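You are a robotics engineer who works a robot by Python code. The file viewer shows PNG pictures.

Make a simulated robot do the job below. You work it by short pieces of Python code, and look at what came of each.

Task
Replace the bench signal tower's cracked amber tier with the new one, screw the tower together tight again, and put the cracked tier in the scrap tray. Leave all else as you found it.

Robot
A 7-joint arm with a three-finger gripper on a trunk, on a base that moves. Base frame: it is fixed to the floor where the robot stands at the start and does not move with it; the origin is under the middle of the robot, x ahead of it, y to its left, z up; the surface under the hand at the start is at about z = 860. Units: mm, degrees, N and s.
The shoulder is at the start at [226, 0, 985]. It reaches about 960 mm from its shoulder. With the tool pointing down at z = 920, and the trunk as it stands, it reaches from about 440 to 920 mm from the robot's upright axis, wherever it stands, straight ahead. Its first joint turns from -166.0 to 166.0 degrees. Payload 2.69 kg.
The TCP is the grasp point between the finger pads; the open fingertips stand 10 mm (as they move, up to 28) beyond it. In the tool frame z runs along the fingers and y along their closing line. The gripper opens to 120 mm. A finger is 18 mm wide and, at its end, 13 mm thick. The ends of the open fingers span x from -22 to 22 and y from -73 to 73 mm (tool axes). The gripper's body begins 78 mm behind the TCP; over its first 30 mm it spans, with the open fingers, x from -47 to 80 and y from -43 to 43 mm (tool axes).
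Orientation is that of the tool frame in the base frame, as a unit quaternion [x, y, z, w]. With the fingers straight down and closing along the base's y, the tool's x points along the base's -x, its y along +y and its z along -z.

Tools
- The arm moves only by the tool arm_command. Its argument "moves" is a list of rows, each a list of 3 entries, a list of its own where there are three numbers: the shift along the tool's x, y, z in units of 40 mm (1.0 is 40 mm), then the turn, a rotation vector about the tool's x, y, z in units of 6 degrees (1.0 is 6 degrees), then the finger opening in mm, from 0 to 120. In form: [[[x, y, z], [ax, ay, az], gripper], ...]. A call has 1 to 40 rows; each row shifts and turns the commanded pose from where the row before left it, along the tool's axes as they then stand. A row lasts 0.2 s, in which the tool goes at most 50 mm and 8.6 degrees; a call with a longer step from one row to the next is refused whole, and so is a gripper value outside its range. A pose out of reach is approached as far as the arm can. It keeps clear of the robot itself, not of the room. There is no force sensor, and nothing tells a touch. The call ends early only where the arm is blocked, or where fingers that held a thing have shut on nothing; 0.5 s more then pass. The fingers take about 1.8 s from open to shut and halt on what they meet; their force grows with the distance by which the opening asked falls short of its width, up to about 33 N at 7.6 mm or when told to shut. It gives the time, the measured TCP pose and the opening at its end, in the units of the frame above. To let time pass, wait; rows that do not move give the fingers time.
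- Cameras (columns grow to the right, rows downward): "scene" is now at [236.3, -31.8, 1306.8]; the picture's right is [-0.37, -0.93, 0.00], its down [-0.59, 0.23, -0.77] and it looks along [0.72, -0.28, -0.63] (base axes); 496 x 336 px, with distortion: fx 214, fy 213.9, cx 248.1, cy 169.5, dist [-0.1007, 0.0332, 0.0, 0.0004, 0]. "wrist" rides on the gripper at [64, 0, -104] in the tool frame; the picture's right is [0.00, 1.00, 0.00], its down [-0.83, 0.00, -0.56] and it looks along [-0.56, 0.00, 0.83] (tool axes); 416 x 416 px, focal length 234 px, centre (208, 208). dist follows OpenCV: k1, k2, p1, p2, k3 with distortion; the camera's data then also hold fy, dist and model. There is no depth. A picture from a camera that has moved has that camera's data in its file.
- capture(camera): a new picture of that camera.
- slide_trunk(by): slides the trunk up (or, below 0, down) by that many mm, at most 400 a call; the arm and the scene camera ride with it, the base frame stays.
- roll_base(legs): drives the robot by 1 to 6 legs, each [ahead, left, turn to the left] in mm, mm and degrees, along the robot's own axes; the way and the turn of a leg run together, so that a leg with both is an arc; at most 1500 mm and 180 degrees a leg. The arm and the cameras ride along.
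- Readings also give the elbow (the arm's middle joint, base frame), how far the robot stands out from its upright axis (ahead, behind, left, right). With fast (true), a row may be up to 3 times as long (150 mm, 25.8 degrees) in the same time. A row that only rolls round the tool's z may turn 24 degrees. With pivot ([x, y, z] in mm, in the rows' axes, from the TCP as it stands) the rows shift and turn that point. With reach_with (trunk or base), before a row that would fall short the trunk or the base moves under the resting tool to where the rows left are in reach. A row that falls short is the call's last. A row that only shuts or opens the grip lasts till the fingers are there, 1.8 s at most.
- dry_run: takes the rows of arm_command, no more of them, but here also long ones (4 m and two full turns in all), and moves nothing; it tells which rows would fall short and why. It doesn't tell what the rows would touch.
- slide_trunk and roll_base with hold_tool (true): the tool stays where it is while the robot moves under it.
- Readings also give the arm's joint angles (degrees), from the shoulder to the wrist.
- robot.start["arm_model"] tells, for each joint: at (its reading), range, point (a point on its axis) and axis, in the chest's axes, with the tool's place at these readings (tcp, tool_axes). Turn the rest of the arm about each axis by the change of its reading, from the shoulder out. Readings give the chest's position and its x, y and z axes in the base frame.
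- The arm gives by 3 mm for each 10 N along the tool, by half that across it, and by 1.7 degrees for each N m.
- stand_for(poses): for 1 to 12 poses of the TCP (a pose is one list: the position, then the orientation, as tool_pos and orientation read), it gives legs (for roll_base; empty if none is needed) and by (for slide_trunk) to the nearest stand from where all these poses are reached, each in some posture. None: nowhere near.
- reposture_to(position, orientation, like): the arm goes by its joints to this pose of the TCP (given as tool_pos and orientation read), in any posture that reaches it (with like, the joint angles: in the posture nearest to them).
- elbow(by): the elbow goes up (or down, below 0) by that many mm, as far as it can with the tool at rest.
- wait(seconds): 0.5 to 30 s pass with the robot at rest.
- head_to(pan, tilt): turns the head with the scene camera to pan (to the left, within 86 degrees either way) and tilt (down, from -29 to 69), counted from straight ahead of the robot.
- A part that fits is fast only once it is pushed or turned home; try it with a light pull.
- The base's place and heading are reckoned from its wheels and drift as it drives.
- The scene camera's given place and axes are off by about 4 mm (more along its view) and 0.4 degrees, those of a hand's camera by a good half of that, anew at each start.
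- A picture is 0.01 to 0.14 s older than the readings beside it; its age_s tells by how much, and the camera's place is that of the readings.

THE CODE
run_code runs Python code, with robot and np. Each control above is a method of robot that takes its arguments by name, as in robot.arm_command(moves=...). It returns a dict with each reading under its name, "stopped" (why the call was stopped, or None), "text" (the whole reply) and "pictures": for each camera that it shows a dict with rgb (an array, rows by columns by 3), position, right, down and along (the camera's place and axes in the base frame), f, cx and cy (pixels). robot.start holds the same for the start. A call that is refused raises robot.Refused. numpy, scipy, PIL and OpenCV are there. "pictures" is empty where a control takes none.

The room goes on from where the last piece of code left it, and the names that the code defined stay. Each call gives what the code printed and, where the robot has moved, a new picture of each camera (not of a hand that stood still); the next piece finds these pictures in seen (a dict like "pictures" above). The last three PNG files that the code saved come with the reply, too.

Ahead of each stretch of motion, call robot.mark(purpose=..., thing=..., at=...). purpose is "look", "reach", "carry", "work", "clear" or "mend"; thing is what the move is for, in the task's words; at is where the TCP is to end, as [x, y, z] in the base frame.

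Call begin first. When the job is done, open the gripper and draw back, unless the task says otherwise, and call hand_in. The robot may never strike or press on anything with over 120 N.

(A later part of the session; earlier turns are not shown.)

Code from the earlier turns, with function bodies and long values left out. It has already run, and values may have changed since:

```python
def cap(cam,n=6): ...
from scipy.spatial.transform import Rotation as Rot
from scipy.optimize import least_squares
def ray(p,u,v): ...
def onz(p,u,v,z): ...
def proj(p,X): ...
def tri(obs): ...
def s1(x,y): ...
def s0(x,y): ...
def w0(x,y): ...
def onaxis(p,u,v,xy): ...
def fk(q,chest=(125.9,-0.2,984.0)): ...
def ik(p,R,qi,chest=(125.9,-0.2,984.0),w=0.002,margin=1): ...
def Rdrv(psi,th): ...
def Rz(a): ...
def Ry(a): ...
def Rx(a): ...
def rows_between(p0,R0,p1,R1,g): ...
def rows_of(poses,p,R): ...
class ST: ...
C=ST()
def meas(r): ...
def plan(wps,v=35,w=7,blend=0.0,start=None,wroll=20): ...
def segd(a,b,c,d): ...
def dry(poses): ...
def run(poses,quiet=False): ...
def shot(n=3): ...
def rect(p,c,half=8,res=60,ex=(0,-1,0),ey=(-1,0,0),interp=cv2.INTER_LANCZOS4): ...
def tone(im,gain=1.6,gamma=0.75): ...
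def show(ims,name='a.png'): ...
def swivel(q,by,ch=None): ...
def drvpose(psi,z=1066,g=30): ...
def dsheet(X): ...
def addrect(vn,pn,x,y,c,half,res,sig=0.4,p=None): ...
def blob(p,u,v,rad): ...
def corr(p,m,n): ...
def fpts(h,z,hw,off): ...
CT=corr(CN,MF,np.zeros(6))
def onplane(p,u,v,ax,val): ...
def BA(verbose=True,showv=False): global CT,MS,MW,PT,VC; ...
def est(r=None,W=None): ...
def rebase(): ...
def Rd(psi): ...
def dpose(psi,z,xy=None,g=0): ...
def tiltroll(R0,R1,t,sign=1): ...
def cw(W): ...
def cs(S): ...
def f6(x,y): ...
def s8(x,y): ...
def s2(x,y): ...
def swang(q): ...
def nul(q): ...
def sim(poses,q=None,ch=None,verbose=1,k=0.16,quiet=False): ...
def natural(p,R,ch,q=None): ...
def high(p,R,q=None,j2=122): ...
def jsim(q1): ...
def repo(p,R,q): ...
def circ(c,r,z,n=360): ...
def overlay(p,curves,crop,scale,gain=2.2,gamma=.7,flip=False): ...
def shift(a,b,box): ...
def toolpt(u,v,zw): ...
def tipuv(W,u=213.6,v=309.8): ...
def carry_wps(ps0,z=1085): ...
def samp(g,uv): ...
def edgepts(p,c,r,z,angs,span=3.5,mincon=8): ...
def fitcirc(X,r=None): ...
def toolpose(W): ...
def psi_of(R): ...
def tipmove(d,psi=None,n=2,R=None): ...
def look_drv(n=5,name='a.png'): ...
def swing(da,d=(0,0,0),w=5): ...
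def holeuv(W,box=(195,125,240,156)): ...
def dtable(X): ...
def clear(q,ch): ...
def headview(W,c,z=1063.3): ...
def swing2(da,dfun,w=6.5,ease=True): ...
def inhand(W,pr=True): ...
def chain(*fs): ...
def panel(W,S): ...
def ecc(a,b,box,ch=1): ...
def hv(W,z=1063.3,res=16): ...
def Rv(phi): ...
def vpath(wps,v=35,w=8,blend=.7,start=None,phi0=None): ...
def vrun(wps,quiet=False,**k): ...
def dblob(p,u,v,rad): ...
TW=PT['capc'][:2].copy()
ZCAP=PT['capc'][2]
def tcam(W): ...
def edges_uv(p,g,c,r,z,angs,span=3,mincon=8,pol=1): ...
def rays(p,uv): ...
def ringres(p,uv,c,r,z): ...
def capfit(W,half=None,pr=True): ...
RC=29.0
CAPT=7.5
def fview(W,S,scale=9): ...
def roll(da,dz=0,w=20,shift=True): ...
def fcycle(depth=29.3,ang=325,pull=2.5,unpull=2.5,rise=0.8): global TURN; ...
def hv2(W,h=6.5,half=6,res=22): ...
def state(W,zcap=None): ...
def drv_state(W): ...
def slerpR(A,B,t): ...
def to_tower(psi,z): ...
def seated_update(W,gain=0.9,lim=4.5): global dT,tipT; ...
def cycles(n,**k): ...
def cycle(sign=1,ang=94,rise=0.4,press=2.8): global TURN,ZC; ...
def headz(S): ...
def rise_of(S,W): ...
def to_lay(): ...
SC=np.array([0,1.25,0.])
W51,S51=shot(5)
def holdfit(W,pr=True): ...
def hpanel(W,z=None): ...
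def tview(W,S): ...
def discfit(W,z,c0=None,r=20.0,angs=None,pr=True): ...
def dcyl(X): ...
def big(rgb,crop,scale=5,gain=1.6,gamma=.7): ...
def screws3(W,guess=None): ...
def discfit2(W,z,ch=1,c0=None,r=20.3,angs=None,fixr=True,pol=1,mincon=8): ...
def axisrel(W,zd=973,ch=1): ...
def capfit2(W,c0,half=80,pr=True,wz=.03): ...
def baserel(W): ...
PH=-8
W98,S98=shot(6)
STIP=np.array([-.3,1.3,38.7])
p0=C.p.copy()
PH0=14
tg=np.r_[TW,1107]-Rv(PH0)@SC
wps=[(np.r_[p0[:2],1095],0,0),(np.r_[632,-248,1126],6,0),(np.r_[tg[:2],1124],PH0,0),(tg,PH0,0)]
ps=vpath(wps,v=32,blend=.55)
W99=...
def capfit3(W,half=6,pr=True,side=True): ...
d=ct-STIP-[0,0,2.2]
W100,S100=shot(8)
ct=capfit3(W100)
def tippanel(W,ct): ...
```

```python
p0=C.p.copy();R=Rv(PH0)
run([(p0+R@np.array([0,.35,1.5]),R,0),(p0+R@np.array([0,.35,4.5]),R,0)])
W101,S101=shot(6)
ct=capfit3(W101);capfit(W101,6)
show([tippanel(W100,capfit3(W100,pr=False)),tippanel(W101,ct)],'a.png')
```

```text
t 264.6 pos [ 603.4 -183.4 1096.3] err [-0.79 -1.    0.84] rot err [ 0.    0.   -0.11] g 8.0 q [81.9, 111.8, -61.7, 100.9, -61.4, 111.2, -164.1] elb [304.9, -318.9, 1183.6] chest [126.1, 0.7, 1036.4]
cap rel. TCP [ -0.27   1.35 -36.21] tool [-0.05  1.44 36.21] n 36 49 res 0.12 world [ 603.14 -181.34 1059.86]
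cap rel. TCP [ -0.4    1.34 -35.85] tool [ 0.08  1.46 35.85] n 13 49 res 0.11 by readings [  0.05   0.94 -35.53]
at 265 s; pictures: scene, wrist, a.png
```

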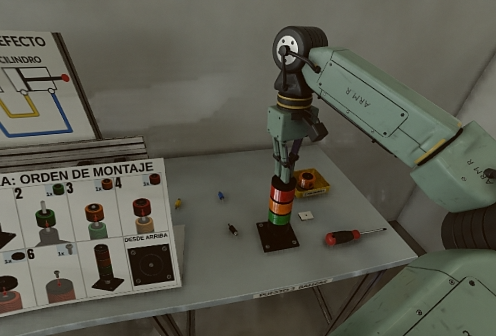

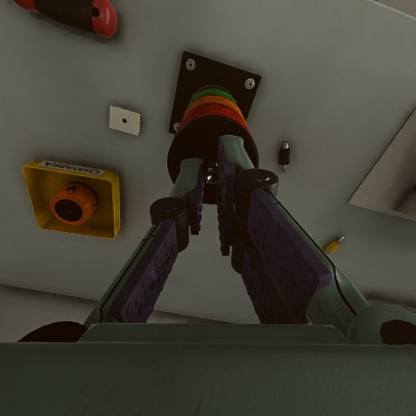

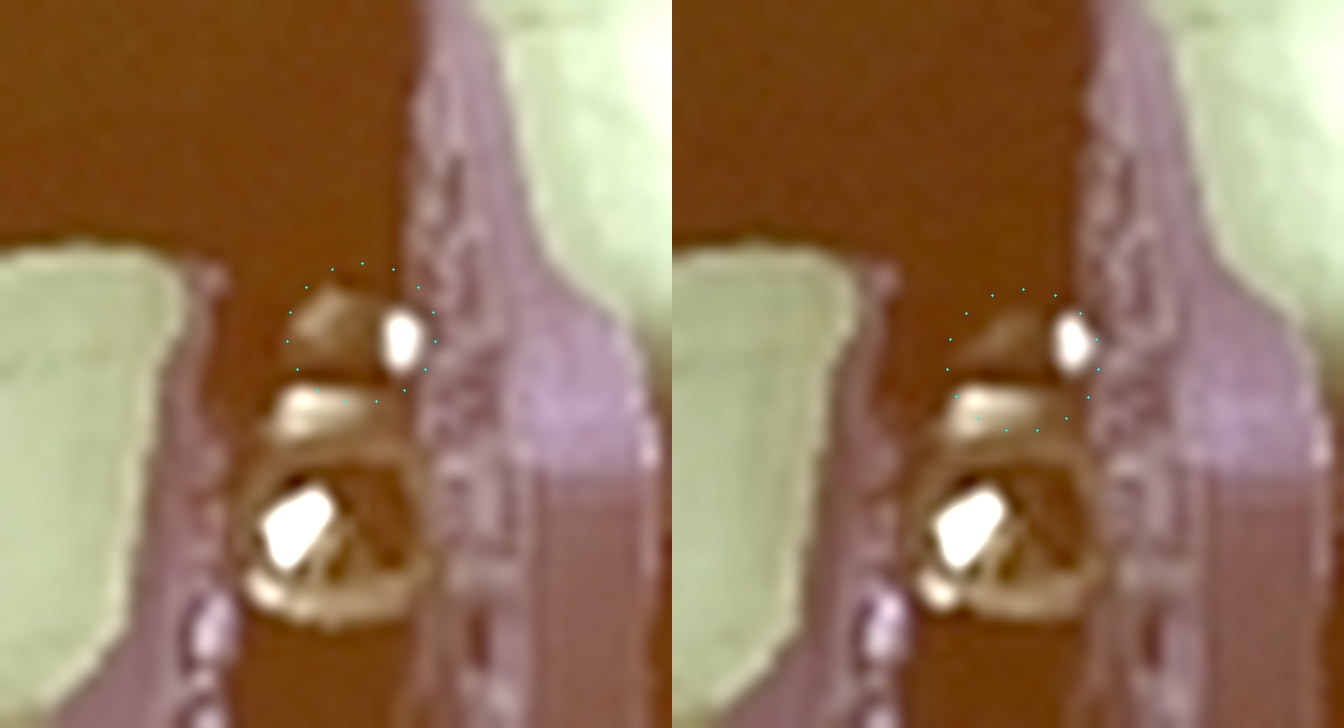

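```python
p0=C.p.copy()
run([(p0+R@np.array([0,0,3.3]),R,0),(p0+R@np.array([0,0,6.6]),R,0)])
W102,S102=shot(6)
ct=capfit3(W102);capfit(W102,6)
show([tippanel(W101,capfit3(W101,pr=False)),tippanel(W102,ct)],'a.png')
for k in range(40,51):
    W=globals().get('W%d'%k)
    if W is not None: print(k,W['meas'][0],np.round(W['q']))
```

```text
t 265.1 pos [ 603.5 -182.3 1090.4] err [-0.69  0.1   1.54] rot err [0.11 0.01 0.02] g 8.0 q [82.0, 111.3, -62.0, 101.6, -61.6, 110.8, -163.8] elb [300.7, -321.4, 1186.1] chest [125.9, 0.9, 1036.5]
cap rel. TCP [  0.08   0.59 -30.8 ] tool [-0.21  0.57 30.8 ] n 33 49 res 0.09 world [ 603.79 -181.83 1059.47]
cap rel. TCP [  0.01   0.54 -30.63] tool [-0.12  0.55 30.63] n 13 49 res 0.09 by readings [ -0.44   1.48 -29.83]
40 [ 550.5 -345.1  890.7] [101. 100. -83. 110. -83.  94. -79.]
41 [ 552.7 -346.6  911.3] [101. 101. -81. 109. -81.  95. -80.]
42 [ 589.7 -192.9 1241.3] [106.  89. -52. 107. -25.  61. -41.]
43 [ 592.  -193.1 1233.6] [107.  88. -53. 107. -24.  60. -42.]
44 [ 589.7 -195.7 1227.6] [107.  87. -53. 108. -25.  60. -43.]
45 [ 600.  -201.5 1227.8] [ 82.  89. -53.  77. -13.  99. -55.]
46 [ 602.6 -198.4 1246.9] [ 73.  81. -34.  78. -28. 101. -40.]
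47 [ 547.4 -345.5  891.5] [102. 103. -85. 111. -81.  90. -80.]
48 [ 546.3 -344.1  963.2] [102. 106. -78. 104. -71.  97. -84.]
49 [ 606.8 -183.1 1104. ] [ 81. 113. -62.  99. -61. 112. 165.]
50 [ 602.5 -183.2 1125.9] [  80.  113.  -59.   97.  -61.  115. -160.]
at 265 s; pictures: scene, wrist, a.png
```

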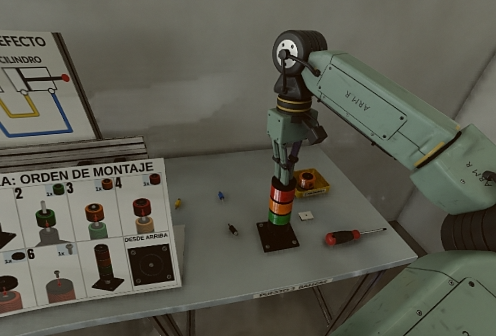

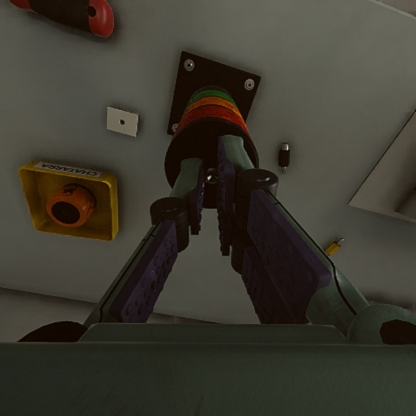

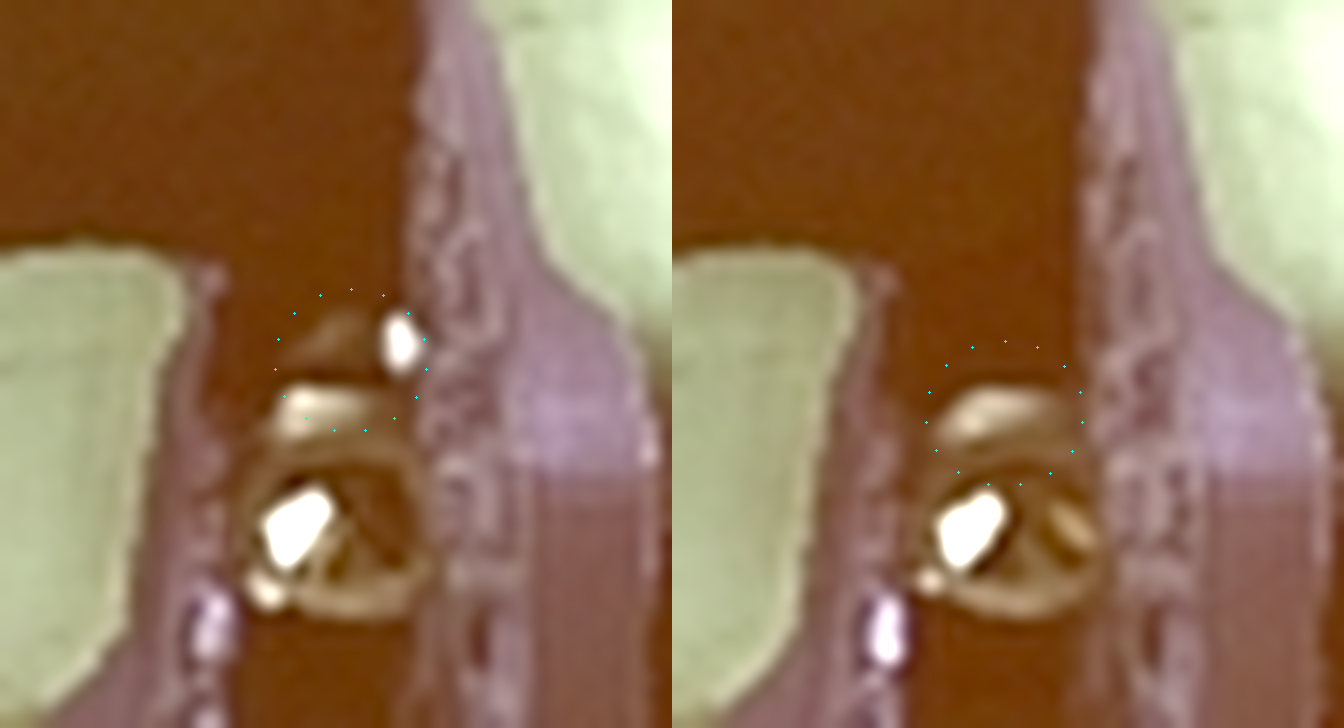

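```python
robot.mark(purpose="work",thing="tower screw",at=[float(TW[0]),float(TW[1]),1089])
def roll2(da,d=(0,0,0),w=20,g=None,p0=None,R0=None,early=.3):
    """roll about the screw axis; d: world shift (xy early in the stroke, z spread over it)"""
    p0=C.p if p0 is None else p0;R0=C.R if R0 is None else R0;g=C.g if g is None else g
    n=int(np.ceil(abs(da)/w+1));wt=np.ones(n);wt[0]=wt[-1]=.5;c0=p0+R0@SC;out=[];d=np.array(d,float)
    for u in np.cumsum(wt)/wt.sum():
        Rr=R0@Rz(-da*u);out.append((c0-Rr@SC+np.r_[d[:2]*min(1,u/early),d[2]*u],Rr,g))
    return out
ps=roll2(-328,R@np.array([0,-.6,0])+[0,0,-.9],w=18,early=.15)
print(dry(ps))
run(ps);C.phi-=328
W103,S103=shot(6)
ct=capfit3(W103);capfit(W103,6)
show([tippanel(W102,capfit3(W102,pr=False)),tippanel(W103,ct)],'a.png')
```

```text
every row is in reach
t 269.6 pos [ 603.4 -182.2 1089.8] err [-1.53  0.44  1.84] rot err [-0.04  0.11  0.16] g 8.0 q [82.9, 113.1, -63.3, 101.4, -60.4, 109.1, 163.0] elb [298.3, -320.9, 1191.3] chest [125.9, 1.0, 1034.1]
cap rel. TCP [ -0.51   0.28 -30.06] tool [ 0.1   0.55 30.06] n 33 48 res 0.09 world [ 603.75 -181.53 1059.5 ]
cap rel. TCP [ -0.43   0.06 -29.86] tool [ 0.21  0.35 29.86] n 13 48 res 0.10 by readings [ -1.65   0.37 -28.99]
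at 270 s; pictures: scene, wrist, a.png
```

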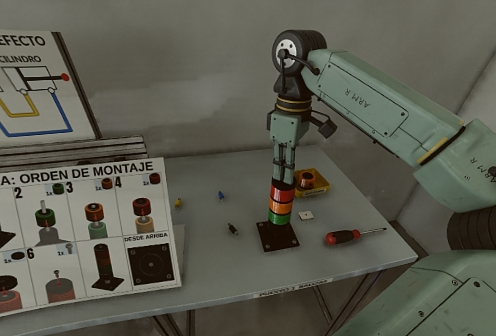

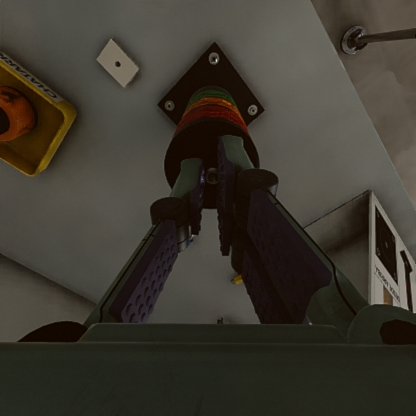

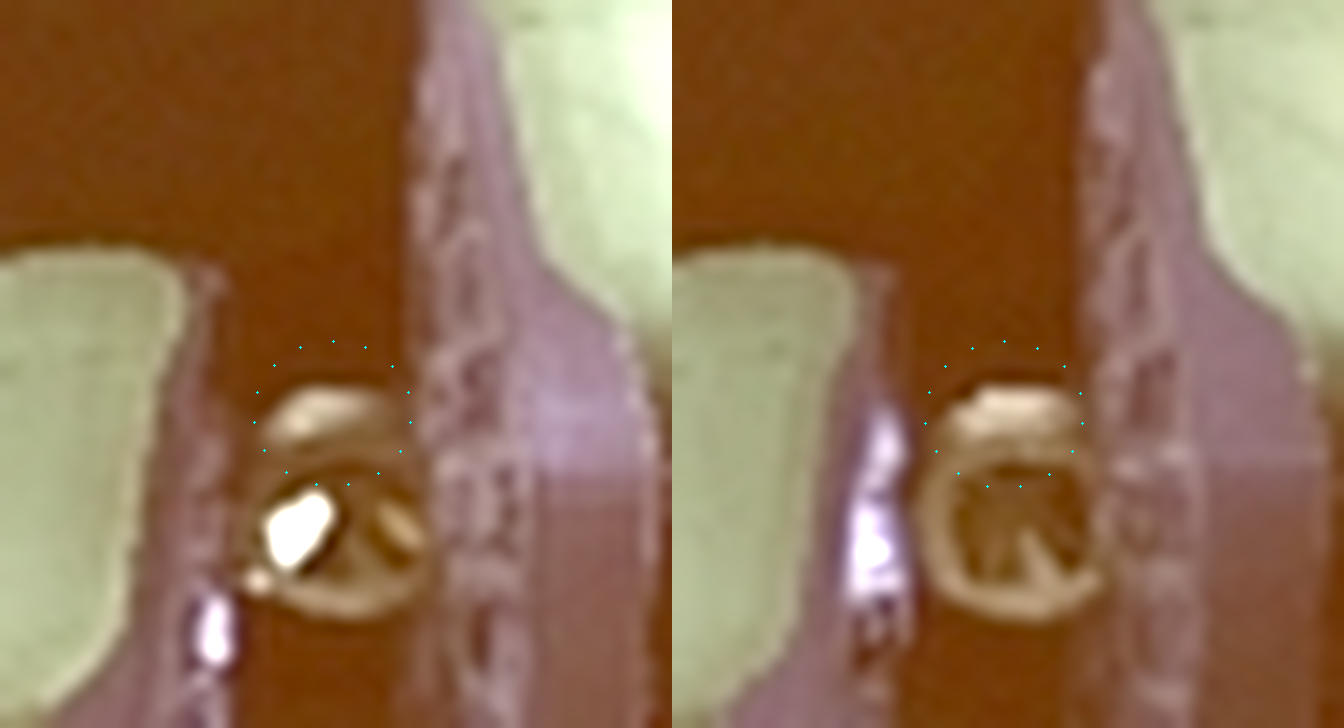

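```python
run([(C.p+[0,0,1.2],C.R,0),(C.p+[0,0,1.2],C.R,17)],quiet=True)
Wa,Sa=shot(5);ct=capfit3(Wa,12)
def corr(ct,zt=29.8):
    return C.R@(ct-np.r_[0,1.1,zt])
d=corr(ct);print('corr',d)
run(roll2(328,d,w=22,early=.5));C.phi+=328
Wb,Sb=shot(5);ct=capfit3(Wb,12)
LOG=[(Wa,Wb)]
show([hv2(Wa,9.5,12,30),hv2(Wb,9.5,12,30)],'a.png')
```

```text
cap rel. TCP [ -1.22   1.76 -30.93] tool [-0.43  2.07 30.94] n 44 49 res 0.09 world [ 604.29 -181.17 1060.41]
corr [-0.4   0.98 -1.14]
t 274.0 pos [ 602.7 -181.8 1089.5] err [-1.23  0.2   1.47] rot err [-0.09 -0.24  0.02] g 17.3 q [80.6, 108.4, -59.8, 101.8, -63.8, 113.5, -162.3] elb [312.1, -323.8, 1165.5] chest [126.0, 0.9, 1034.5]
Traceback (most recent call last):
  File "code138", line 2, in capfit3
    p,R=tcam(W);tp=(toolpose(W)[0]+W['meas'][0])/2;c=capfit(W,half,False);f=np.degrees(np.arctan2(-R[1,0],-R[0,0]));z0=ZCAP-tp[2]
        ~~~~^^^
  File "code64", line 5, in tcam
    R=toolpose(W)[1];return dict(W,position=R@CT['position'],right=R@CT['right'],down=R@CT['down'],along=R@CT['along']),R
      ~~~~~~~~^^^
  File "code43", line 3, in toolpose
    w=cw(W);Rc=np.c_[w['right'],w['down'],w['along']];Rt=np.c_[CT['right'],CT['down'],CT['along']]
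  File "code26", line 4, in cw
    def cw(W): return corr(W,MW,np.zeros(6))
                      ~~~~^^^^^^^^^^^^^^^^^^
TypeError: corr() takes from 1 to 2 positional arguments but 3 were given
at 274 s; pictures: scene, wrist
```

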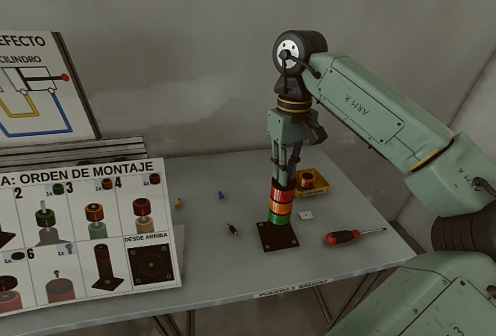

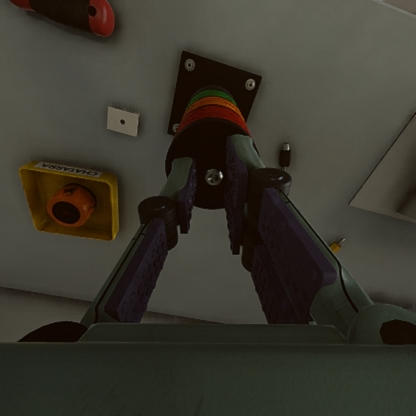

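```python
import linecache
def corr(p,m,n):
    R=np.c_[p['right'],p['down'],p['along']];U,_,Vt=np.linalg.svd(R);R=U@Vt
    pos=p['position']+R@m[:3]+n[:3];R2=R@Rot.from_rotvec(np.radians(m[3:]+n[3:])).as_matrix()
    return dict(p,position=pos,right=R2[:,0],down=R2[:,1],along=R2[:,2])
def pinch_fix(ct,zt=29.8): return C.R@(ct-np.r_[0,1.1,zt])
import re
src=''.join(''.join(linecache.getlines('code%d'%i)) for i in range(1,116))
for n in ['big','screws3','discfit2','axisrel','capfit2','baserel','capfit3','tippanel','roll2','LOG','names','cr','ct']:
    print(n,len(re.findall(r'\b%s\b'%n,src)),end='; ')
ct=capfit3(Wb,12)
FLOG=[(Wa,Wb)]
show([hv2(Wa,9.5,12,30),hv2(Wb,9.5,12,30)],'a.png')
```

```text
big 6; screws3 5; discfit2 3; axisrel 3; capfit2 0; baserel 0; capfit3 0; tippanel 0; roll2 0; LOG 0; names 0; cr 0; ct 0; cap rel. TCP [ -0.07   1.18 -29.6 ] tool [-0.05  1.25 29.6 ] n 43 49 res 0.09 world [ 603.12 -181.21 1060.09]
at 274 s; pictures: a.png
```

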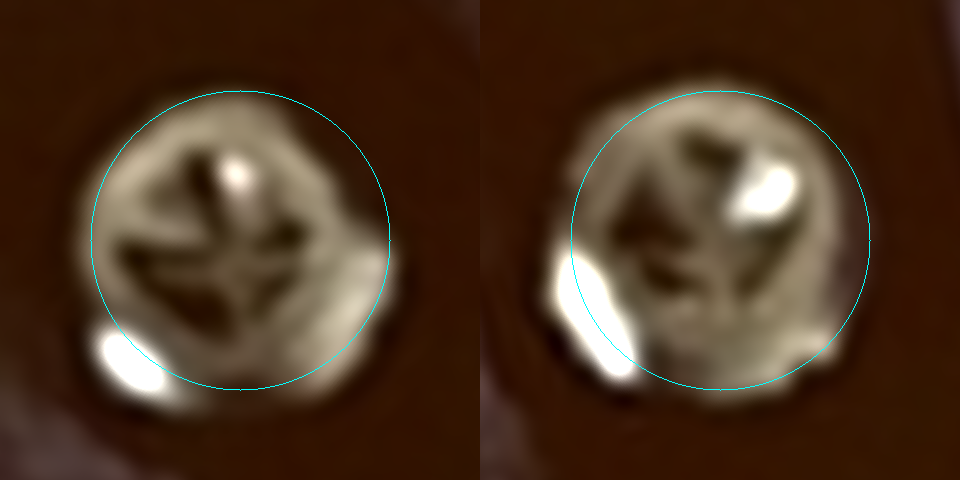

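```python
HOFF=np.array([0.1,0.65,0])
def pinch_fix(ct,zt=29.8): return C.R@(ct-np.r_[0,1.25,zt])+HOFF
def fstroke(ct,da=328,dz=-.7):
    d=pinch_fix(ct);ps=[]
    p=C.p.copy()
    if np.linalg.norm(d[:2])>.8 or abs(d[2])>.8: p=p+d*.9;ps.append((p,C.R,14));print('pre-fix',d)
    ps.append((p,C.R,0))
    ps+=roll2(-da,(0,0,dz),w=20,g=0,p0=p)
    r=run(ps);C.phi-=da
    Wp,Sp=shot(4);cp=capfit3(Wp,6)
    return Wp,cp
def fopen():
    run([(C.p,C.R,17)],quiet=True)
    Wa,Sa=shot(5);return Wa,capfit3(Wa,12)
def fback(ct,da=328):
    d=pinch_fix(ct);print('fix',d)
    run(roll2(da,d*.8,w=22,early=.5));C.phi+=da
    Wb,Sb=shot(5);return Wb,capfit3(Wb,12)
Wb0=Wb
Wp,cp=fstroke(ct)
Wa,ca=fopen()
Wb,ct=fback(ca)
FLOG.append((Wa,Wb,Wp))
show([big(W['rgb'],(195,158,231,194),11,2.5) for W in (Wb0,Wp,Wa,Wb)],'b.png')
show([hv2(Wa,8.8,12,30),hv2(Wb,8.8,12,30)],'a.png')
```

```text
t 278.7 pos [ 603.2 -181.2 1088.6] err [-1.33  0.45  1.27] rot err [ 0.15 -0.06  0.77] g 8.4 q [83.0, 112.8, -63.3, 101.8, -60.6, 109.0, 162.6] elb [298.0, -316.8, 1192.4] chest [125.7, 0.5, 1036.2]
cap rel. TCP [ -0.37   0.52 -28.89] tool [-0.11  0.6  28.89] n 33 49 res 0.12 world [ 604.   -180.59 1059.69]
cap rel. TCP [ -2.06   1.97 -29.22] tool [-0.01  2.9  29.22] n 44 49 res 0.11 world [ 603.46 -180.48 1060.13]
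fix [-1.08  1.8   0.58]
t 283.0 pos [ 601.5 -181.5 1090.1] err [-1.57 -0.94  2.31] rot err [0.11 0.01 0.7 ] g 17.2 q [80.5, 108.4, -59.9, 101.8, -63.6, 113.6, -162.6] elb [313.2, -323.8, 1168.4] chest [126.0, -0.5, 1035.6]
cap rel. TCP [  0.65   0.44 -29.71] tool [-0.69  0.23 29.71] n 44 49 res 0.07 world [ 603.51 -181.39 1059.69]
at 283 s; pictures: scene, wrist, b.png, a.png
```

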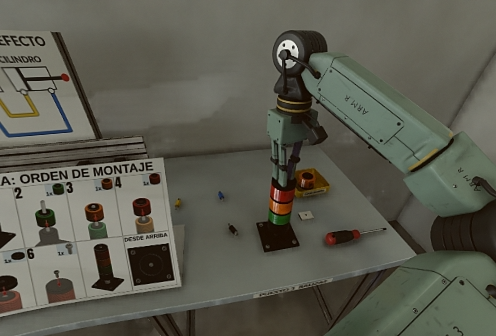

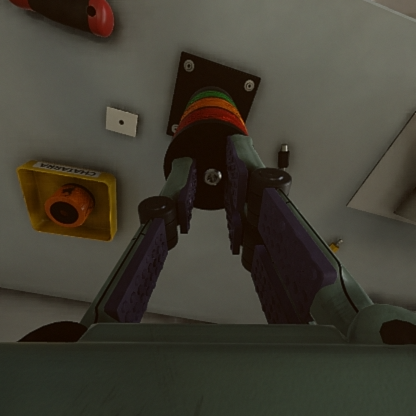

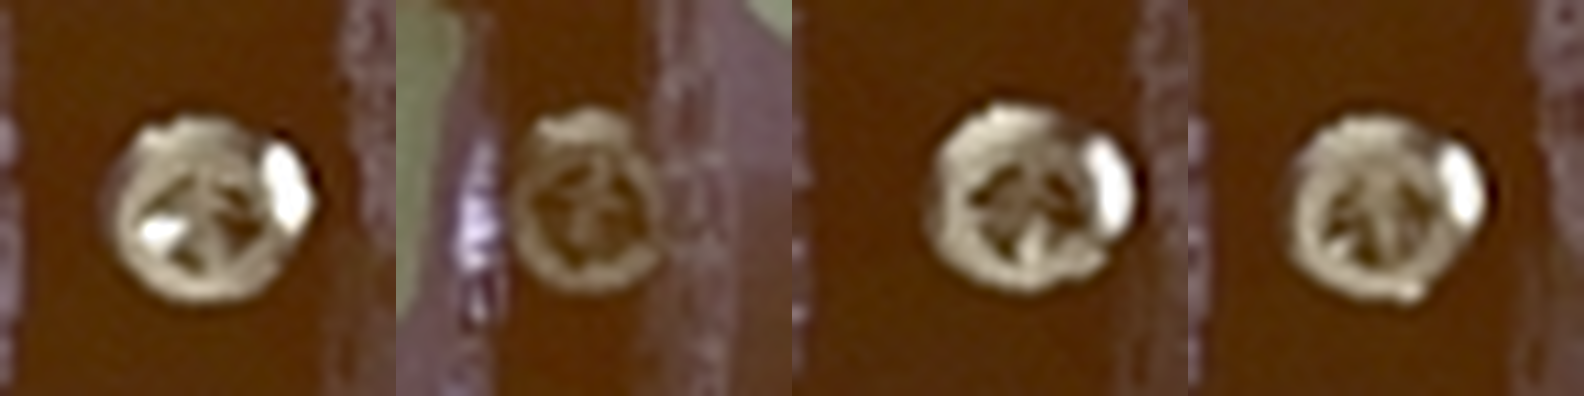

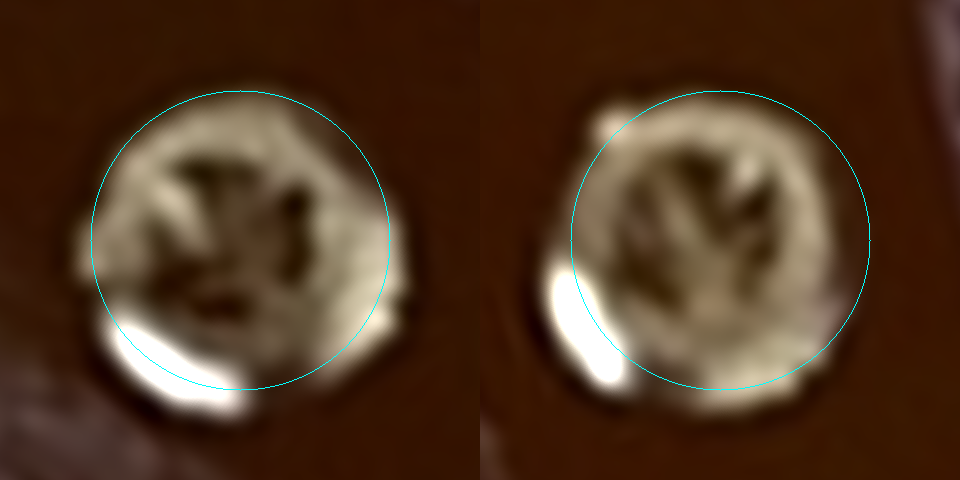

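```python
def headh(W):
    """head height over the cap from the far rim of the head"""
    p,R=tcam(W);c=R@capfit3(W,12,pr=False)+HOFF;f=np.degrees(np.arctan2(-R[1,0],-R[0,0]));h=7.5
    g=np.minimum(W['rgb'][...,1].astype(float),55)
    for it in range(3):
        uv=edges_uv(p,g,c,4.7,c[2]+h,f+np.arange(-30,31,5.),span=2,mincon=5,pol=-1)
        h=least_squares(lambda x:ringres(p,uv,c,4.7,c[2]+x[0]),[h],loss='cauchy',f_scale=.15).x[0]
    return h
ims=[]
for k in range(2):
    Wb0=Wb
    Wp,cp=fstroke(ct)
    Wa,ca=fopen()
    Wb,ct=fback(ca)
    FLOG.append((Wa,Wb,Wp))
    ims.append(np.hstack([big(W['rgb'],(195,158,231,194),11,2.5) for W in (Wb0,Wp,Wa,Wb)]))
show(np.vstack(ims),'b.png')
print([(round(headh(f[0]),2),round(headh(f[1]),2)) for f in FLOG])
```

```text
pre-fix [ 1.02 -0.17  0.09]
t 288.0 pos [ 604.  -182.  1088.3] err [-0.58 -1.64  1.13] rot err [0.06 0.15 0.41] g 8.8 q [82.9, 113.0, -63.3, 101.6, -60.4, 109.1, 162.9] elb [296.3, -318.5, 1191.6] chest [126.1, -0.6, 1035.3]
cap rel. TCP [ -1.28   0.83 -29.06] tool [ 0.2   1.44 29.06] n 33 49 res 0.07 world [ 602.47 -180.79 1058.91]
cap rel. TCP [ -2.64   0.75 -30.08] tool [ 1.29  2.35 30.09] n 45 49 res 0.11 world [ 603.11 -180.5  1060.29]
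fix [-1.59  0.49 -0.29]
t 292.2 pos [ 602.5 -182.  1089.8] err [-0.22 -1.68  2.86] rot err [0.   0.   0.59] g 16.4 q [80.2, 108.2, -59.7, 101.7, -63.9, 114.0, -162.4] elb [314.1, -325.5, 1165.2] chest [126.1, -0.5, 1035.3]
cap rel. TCP [ -0.29   0.26 -29.79] tool [ 0.23  0.39 29.79] n 44 49 res 0.12 world [ 602.9  -181.33 1059.43]
t 297.0 pos [ 604.7 -182.5 1088.5] err [ 1.39 -2.53  2.26] rot err [-0.17 -0.2   0.41] g 7.5 q [82.8, 112.6, -63.0, 102.0, -60.9, 109.2, 163.3] elb [299.1, -319.5, 1190.3] chest [126.5, 0.3, 1036.4]
cap rel. TCP [ -1.01   0.68 -29.  ] tool [ 0.16  1.28 28.99] n 34 49 res 0.10 world [ 604.08 -181.13 1059.27]
cap rel. TCP [ -1.02   0.44 -29.65] tool [ 0.44  1.16 29.64] n 44 49 res 0.10 world [ 603.54 -180.92 1060.82]
fix [-0.14  0.27  0.16]
t 301.1 pos [ 602.7 -181.8 1090.6] err [ 0.09 -1.7   4.23] rot err [ 0.14 -0.21  0.48] g 16.4 q [80.4, 108.2, -59.6, 101.8, -63.7, 113.8, -162.4] elb [313.2, -327.7, 1163.0] chest [125.8, 0.5, 1035.5]
cap rel. TCP [  0.34   0.75 -29.72] tool [-0.47  0.57 29.72] n 44 49 res 0.09 world [ 602.99 -180.42 1060.39]
[(np.float64(9.08), np.float64(10.13)), (np.float64(7.89), np.float64(8.71)), (np.float64(7.3), np.float64(8.26)), (np.float64(5.67), np.float64(7.07))]
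at 301 s; pictures: scene, wrist, b.png
```

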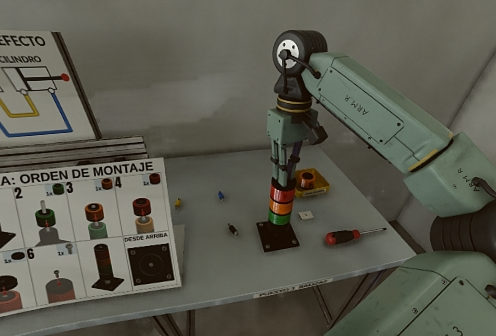

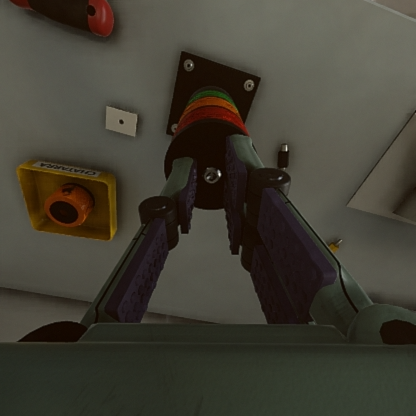

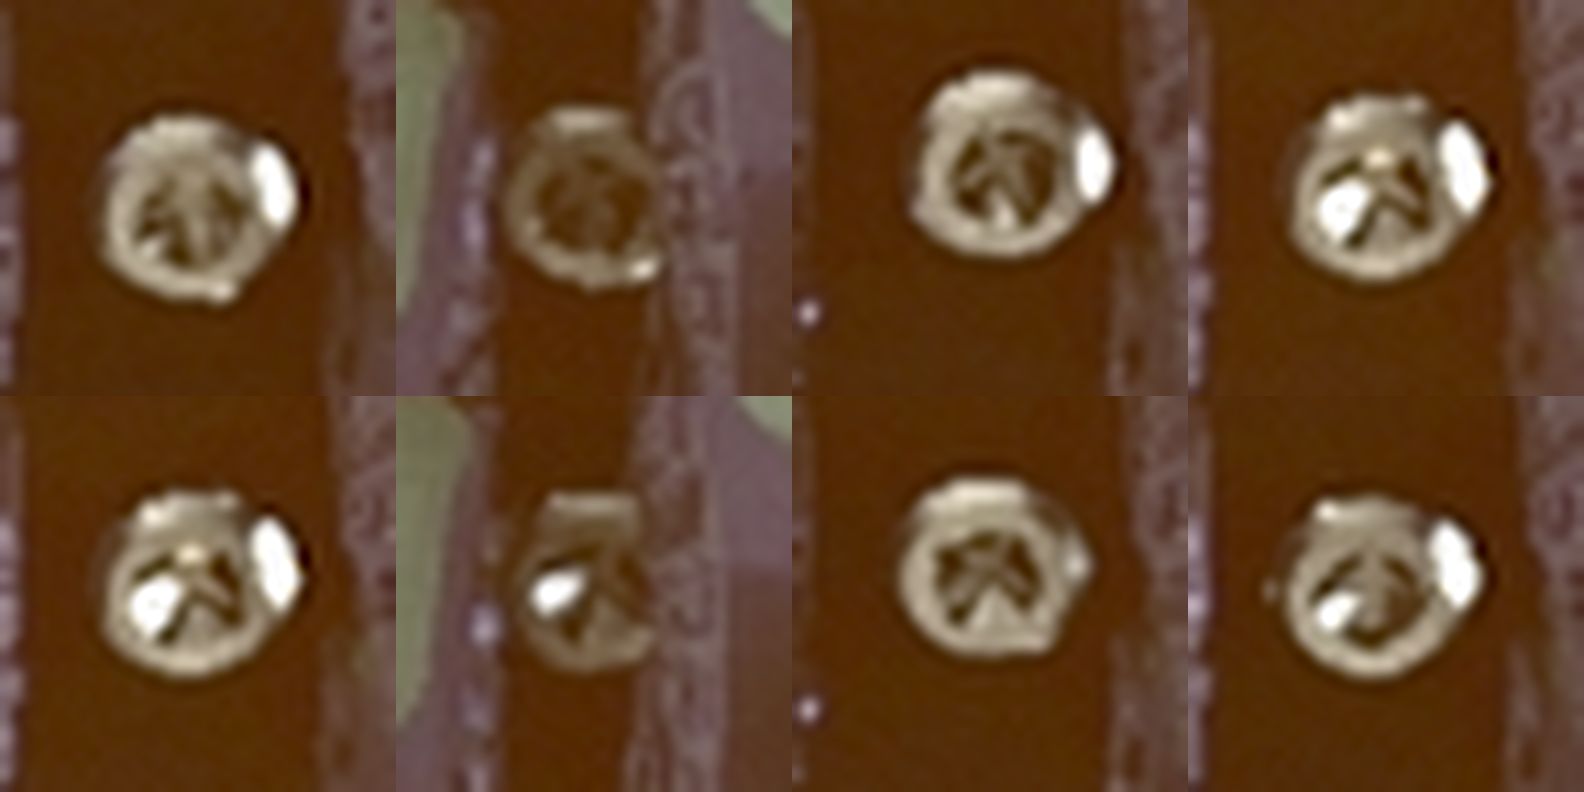

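```python
Wb0=Wb
Wp,cp=fstroke(ct,dz=-.8)
Wa,ca=fopen()
show([big(W['rgb'],(195,158,231,194),13,2.5) for W in (Wb0,Wp,Wa)],'b.png')
print(headh(Wa))
show([hv2(Wb0,6.8,12,30),hv2(Wa,5.9,12,30)],'a.png')
```

```text
t 305.9 pos [ 604.2 -182.  1088.1] err [ 1.   -2.24  2.53] rot err [-0.11 -0.04  0.52] g 8.1 q [82.5, 112.2, -62.8, 101.8, -61.1, 109.7, 163.3] elb [301.6, -317.7, 1186.2] chest [126.6, -0.4, 1035.8]
cap rel. TCP [ -0.44   0.53 -28.98] tool [-0.07  0.7  28.98] n 33 49 res 0.10 world [ 604.22 -181.23 1059.39]
cap rel. TCP [ -0.82   0.76 -29.77] tool [ 0.    1.21 29.77] n 44 49 res 0.12 world [ 604.36 -180.48 1060.12]
4.688840074322419
at 307 s; pictures: scene, wrist, b.png, a.png
```

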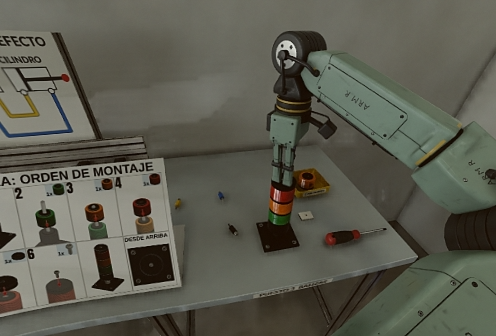

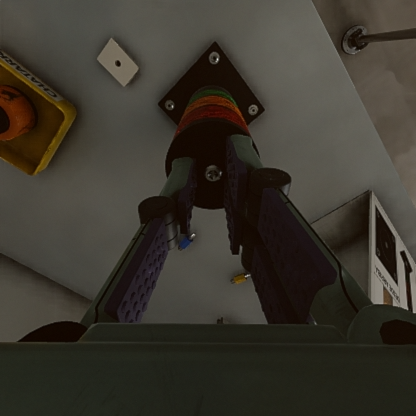

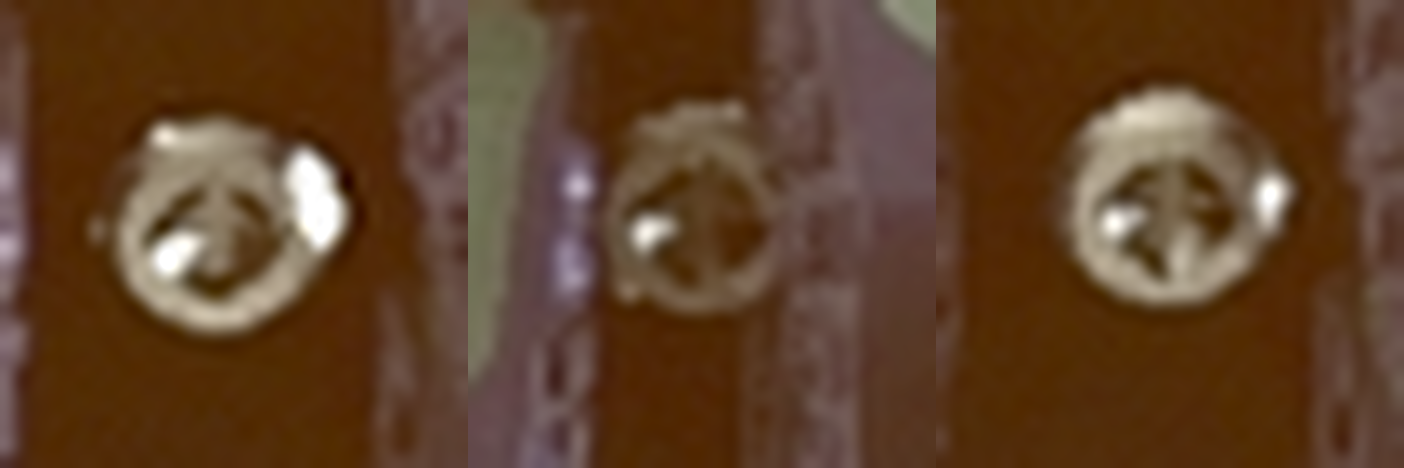

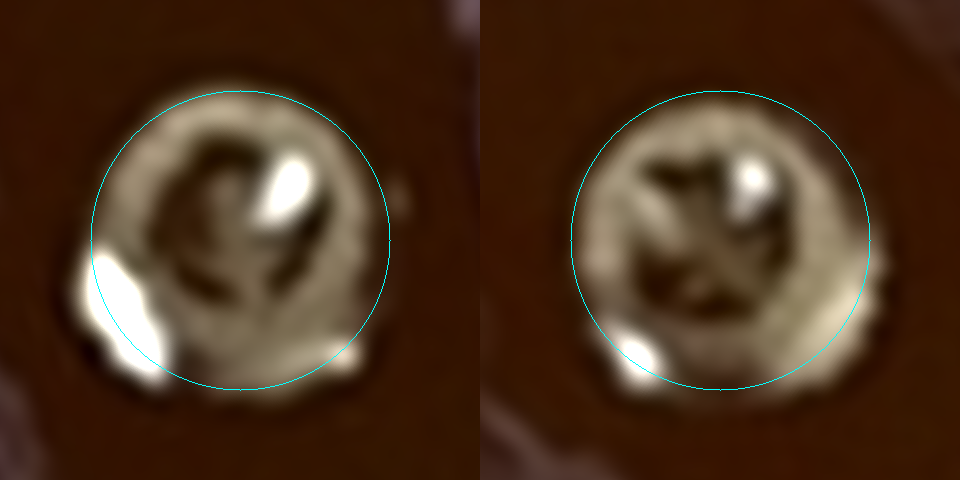

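```python
Wb,ct=fback(ca)
FLOG.append((Wa,Wb,Wp));print('h',headh(Wb))
Wb0=Wb
Wp,cp=fstroke(ct,dz=-.6)
Wa,ca=fopen()
show([big(W['rgb'],(195,158,231,194),13,2.5) for W in (Wb0,Wp,Wa)],'b.png')
print(headh(Wa))
show([hv2(Wb0,6,12,30),hv2(Wa,5.3,12,30)],'a.png')
```

```text
fix [0.13 0.62 0.03]
t 310.2 pos [ 603.5 -182.1 1090.3] err [ 0.79 -2.49  4.7 ] rot err [-0.34 -0.04  0.7 ] g 16.9 q [80.1, 108.1, -59.4, 101.9, -64.1, 114.2, -162.4] elb [313.7, -326.5, 1161.8] chest [125.2, 0.2, 1034.5]
cap rel. TCP [  0.53   0.6  -29.8 ] tool [-0.65  0.63 29.8 ] n 44 49 res 0.07 world [ 604.05 -181.15 1060.21]
h 6.832141626500256
pre-fix [0.88 0.2  0.  ]
t 315.2 pos [ 604.6 -181.4 1089. ] err [ 0.5  -2.32  4.  ] rot err [-0.11 -0.04  0.41] g 7.5 q [83.4, 113.9, -64.0, 101.7, -59.9, 108.2, 162.4] elb [294.3, -317.5, 1194.4] chest [125.1, 0.3, 1035.0]
cap rel. TCP [ -1.25   0.79 -29.59] tool [ 0.2   1.49 29.59] n 33 49 res 0.12 world [ 602.7  -180.87 1059.07]
cap rel. TCP [ -2.38   0.1  -30.01] tool [ 1.62  1.98 29.99] n 44 49 res 0.07 world [ 602.66 -180.92 1059.66]
5.475613044601973
at 316 s; pictures: scene, wrist, b.png, a.png
```

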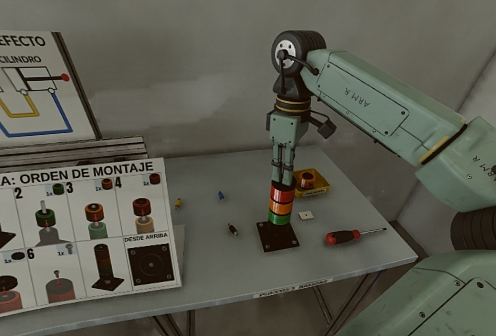

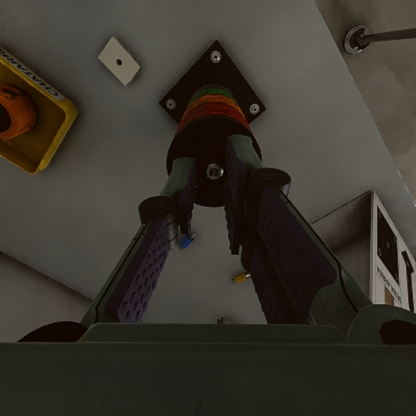

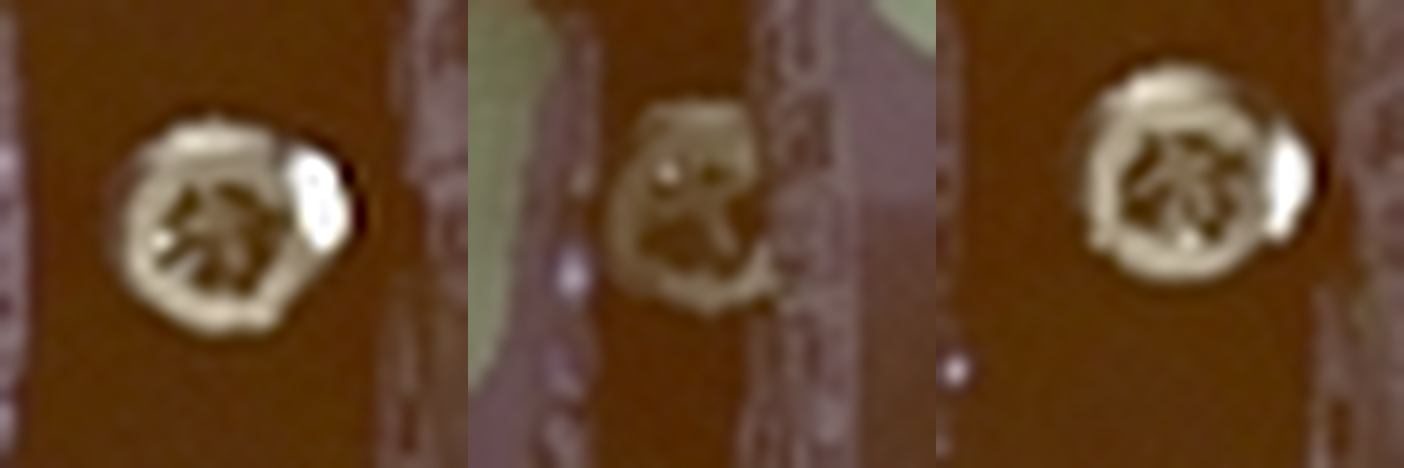

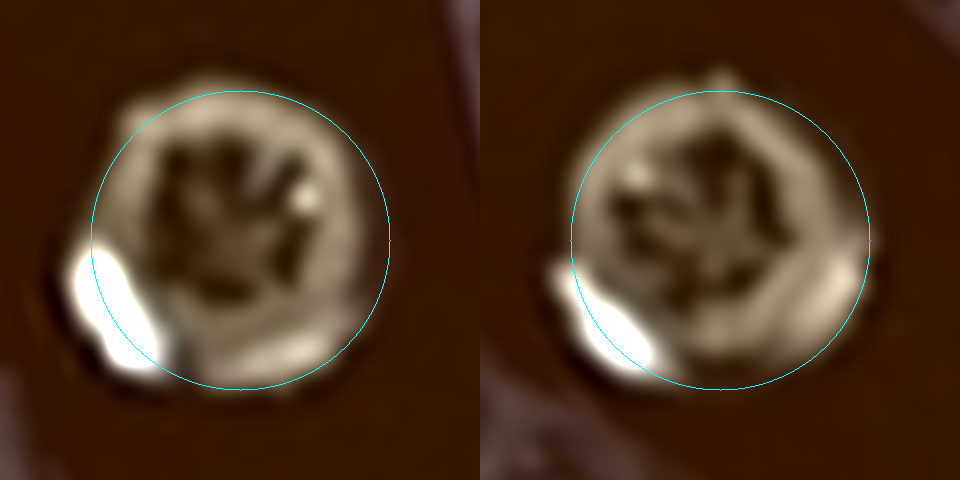

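```python
early=[]
for k,v in list(globals().items()):
    if isinstance(v,dict) and 'rgb' in v and v['rgb'].shape[0]==416 and 'meas' in v:
        p=v['meas'][0]
        if np.linalg.norm(p[:2]-TW)<15 and 1085<p[2]<1140: early.append(k);print(k,p,np.round(v['q'][-1]),end=' | ')
print()
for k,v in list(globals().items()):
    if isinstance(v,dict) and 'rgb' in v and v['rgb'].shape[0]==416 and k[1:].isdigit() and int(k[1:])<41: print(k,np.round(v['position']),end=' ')
```

```text
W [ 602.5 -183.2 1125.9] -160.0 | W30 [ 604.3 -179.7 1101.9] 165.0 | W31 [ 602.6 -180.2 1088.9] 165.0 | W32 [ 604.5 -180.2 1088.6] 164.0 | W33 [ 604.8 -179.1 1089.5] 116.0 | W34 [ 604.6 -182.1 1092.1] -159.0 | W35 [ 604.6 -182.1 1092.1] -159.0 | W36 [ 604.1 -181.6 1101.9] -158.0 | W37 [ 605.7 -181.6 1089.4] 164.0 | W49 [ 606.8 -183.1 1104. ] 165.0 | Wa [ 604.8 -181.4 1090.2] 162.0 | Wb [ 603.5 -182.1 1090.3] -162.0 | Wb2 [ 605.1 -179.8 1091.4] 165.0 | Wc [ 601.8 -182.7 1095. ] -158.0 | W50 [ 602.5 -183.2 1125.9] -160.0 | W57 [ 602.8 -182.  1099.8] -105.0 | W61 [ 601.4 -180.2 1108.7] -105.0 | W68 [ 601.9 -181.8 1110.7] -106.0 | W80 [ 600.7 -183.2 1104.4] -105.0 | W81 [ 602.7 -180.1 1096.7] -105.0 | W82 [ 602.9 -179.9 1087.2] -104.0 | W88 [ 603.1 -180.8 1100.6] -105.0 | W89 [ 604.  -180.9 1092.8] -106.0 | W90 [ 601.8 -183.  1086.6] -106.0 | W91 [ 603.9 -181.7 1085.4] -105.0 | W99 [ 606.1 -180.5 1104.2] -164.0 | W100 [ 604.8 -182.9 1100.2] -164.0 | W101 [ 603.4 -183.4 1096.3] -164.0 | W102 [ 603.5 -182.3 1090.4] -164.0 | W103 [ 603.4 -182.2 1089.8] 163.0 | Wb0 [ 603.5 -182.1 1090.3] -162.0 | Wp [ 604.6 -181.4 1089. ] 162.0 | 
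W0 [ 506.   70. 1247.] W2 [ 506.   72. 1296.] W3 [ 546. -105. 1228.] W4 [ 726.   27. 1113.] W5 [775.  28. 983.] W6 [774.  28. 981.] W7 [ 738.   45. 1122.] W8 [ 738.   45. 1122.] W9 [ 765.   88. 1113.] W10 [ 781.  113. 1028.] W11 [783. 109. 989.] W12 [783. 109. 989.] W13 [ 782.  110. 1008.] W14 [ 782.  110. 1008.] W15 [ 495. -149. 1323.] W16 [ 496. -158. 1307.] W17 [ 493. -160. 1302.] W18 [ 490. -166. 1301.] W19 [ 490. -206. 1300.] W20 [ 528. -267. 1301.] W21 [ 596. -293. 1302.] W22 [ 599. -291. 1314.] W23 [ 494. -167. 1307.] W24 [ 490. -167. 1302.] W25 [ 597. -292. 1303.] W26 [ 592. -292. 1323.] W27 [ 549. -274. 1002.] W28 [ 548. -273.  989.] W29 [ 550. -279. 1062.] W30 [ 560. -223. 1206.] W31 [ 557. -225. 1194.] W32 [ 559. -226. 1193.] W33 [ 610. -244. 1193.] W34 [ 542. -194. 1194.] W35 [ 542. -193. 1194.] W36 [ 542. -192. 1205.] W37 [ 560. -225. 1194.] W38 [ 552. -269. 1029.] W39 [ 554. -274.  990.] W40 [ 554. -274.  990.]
at 316 s; pictures: none, as the robot has not moved
```

```python
def pinch_fix(ct,zt=29.2): return C.R@(ct-np.r_[0,1.25,zt])+HOFF
HOFF=np.array([0,0.5,0])
Wb,ct=fback(ca*[.5,1,1])
FLOG.append((Wa,Wb,Wp));print('h',headh(Wb))
Wb0=Wb
Wp,cp=fstroke(ct,dz=-.4)
Wa,ca=fopen()
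show([big(W['rgb'],(195,158,231,194),13,2.5) for W in (Wb0,Wp,Wa)],'b.png')
print(headh(Wa))
show([hv2(FLOG[-1][0],5.8,12,30),hv2(Wb0,5.8,12,30),hv2(Wa,5.8,12,30)],'a.png')
```

```text
fix [-1.09  0.42 -0.79]
t 319.6 pos [ 602.7 -182.5 1090.9] err [ 0.07 -3.41  6.54] rot err [-0.44 -0.17  0.59] g 16.3 q [80.6, 108.9, -60.0, 101.8, -63.6, 113.4, -162.7] elb [311.1, -325.9, 1170.0] chest [125.3, 0.3, 1034.6]
cap rel. TCP [ -0.38   0.45 -30.93] tool [ 0.33  0.7  30.93] n 44 49 res 0.10 world [ 602.95 -180.98 1059.85]
h 6.547541838254678
pre-fix [-0.18 -0.11 -1.73]
t 324.4 pos [ 602.9 -180.2 1091.6] err [-0.17 -1.36  9.19] rot err [-0.12 -0.3   0.31] g 0.1 q [83.4, 113.8, -63.6, 101.7, -59.8, 108.3, 162.6] elb [294.0, -319.3, 1193.7] chest [125.7, 0.8, 1035.5]
cap rel. TCP [ -0.28  -0.16 -32.2 ] tool [ 0.38  0.22 32.2 ] n 24 49 res 0.09 world [ 603.33 -180.37 1058.81]
cap rel. TCP [ -0.24   0.91 -30.99] tool [-0.34  0.86 30.99] n 40 49 res 0.10 world [ 603.15 -181.23 1060.08]
5.546438429610565
at 325 s; pictures: scene, wrist, b.png, a.png
```

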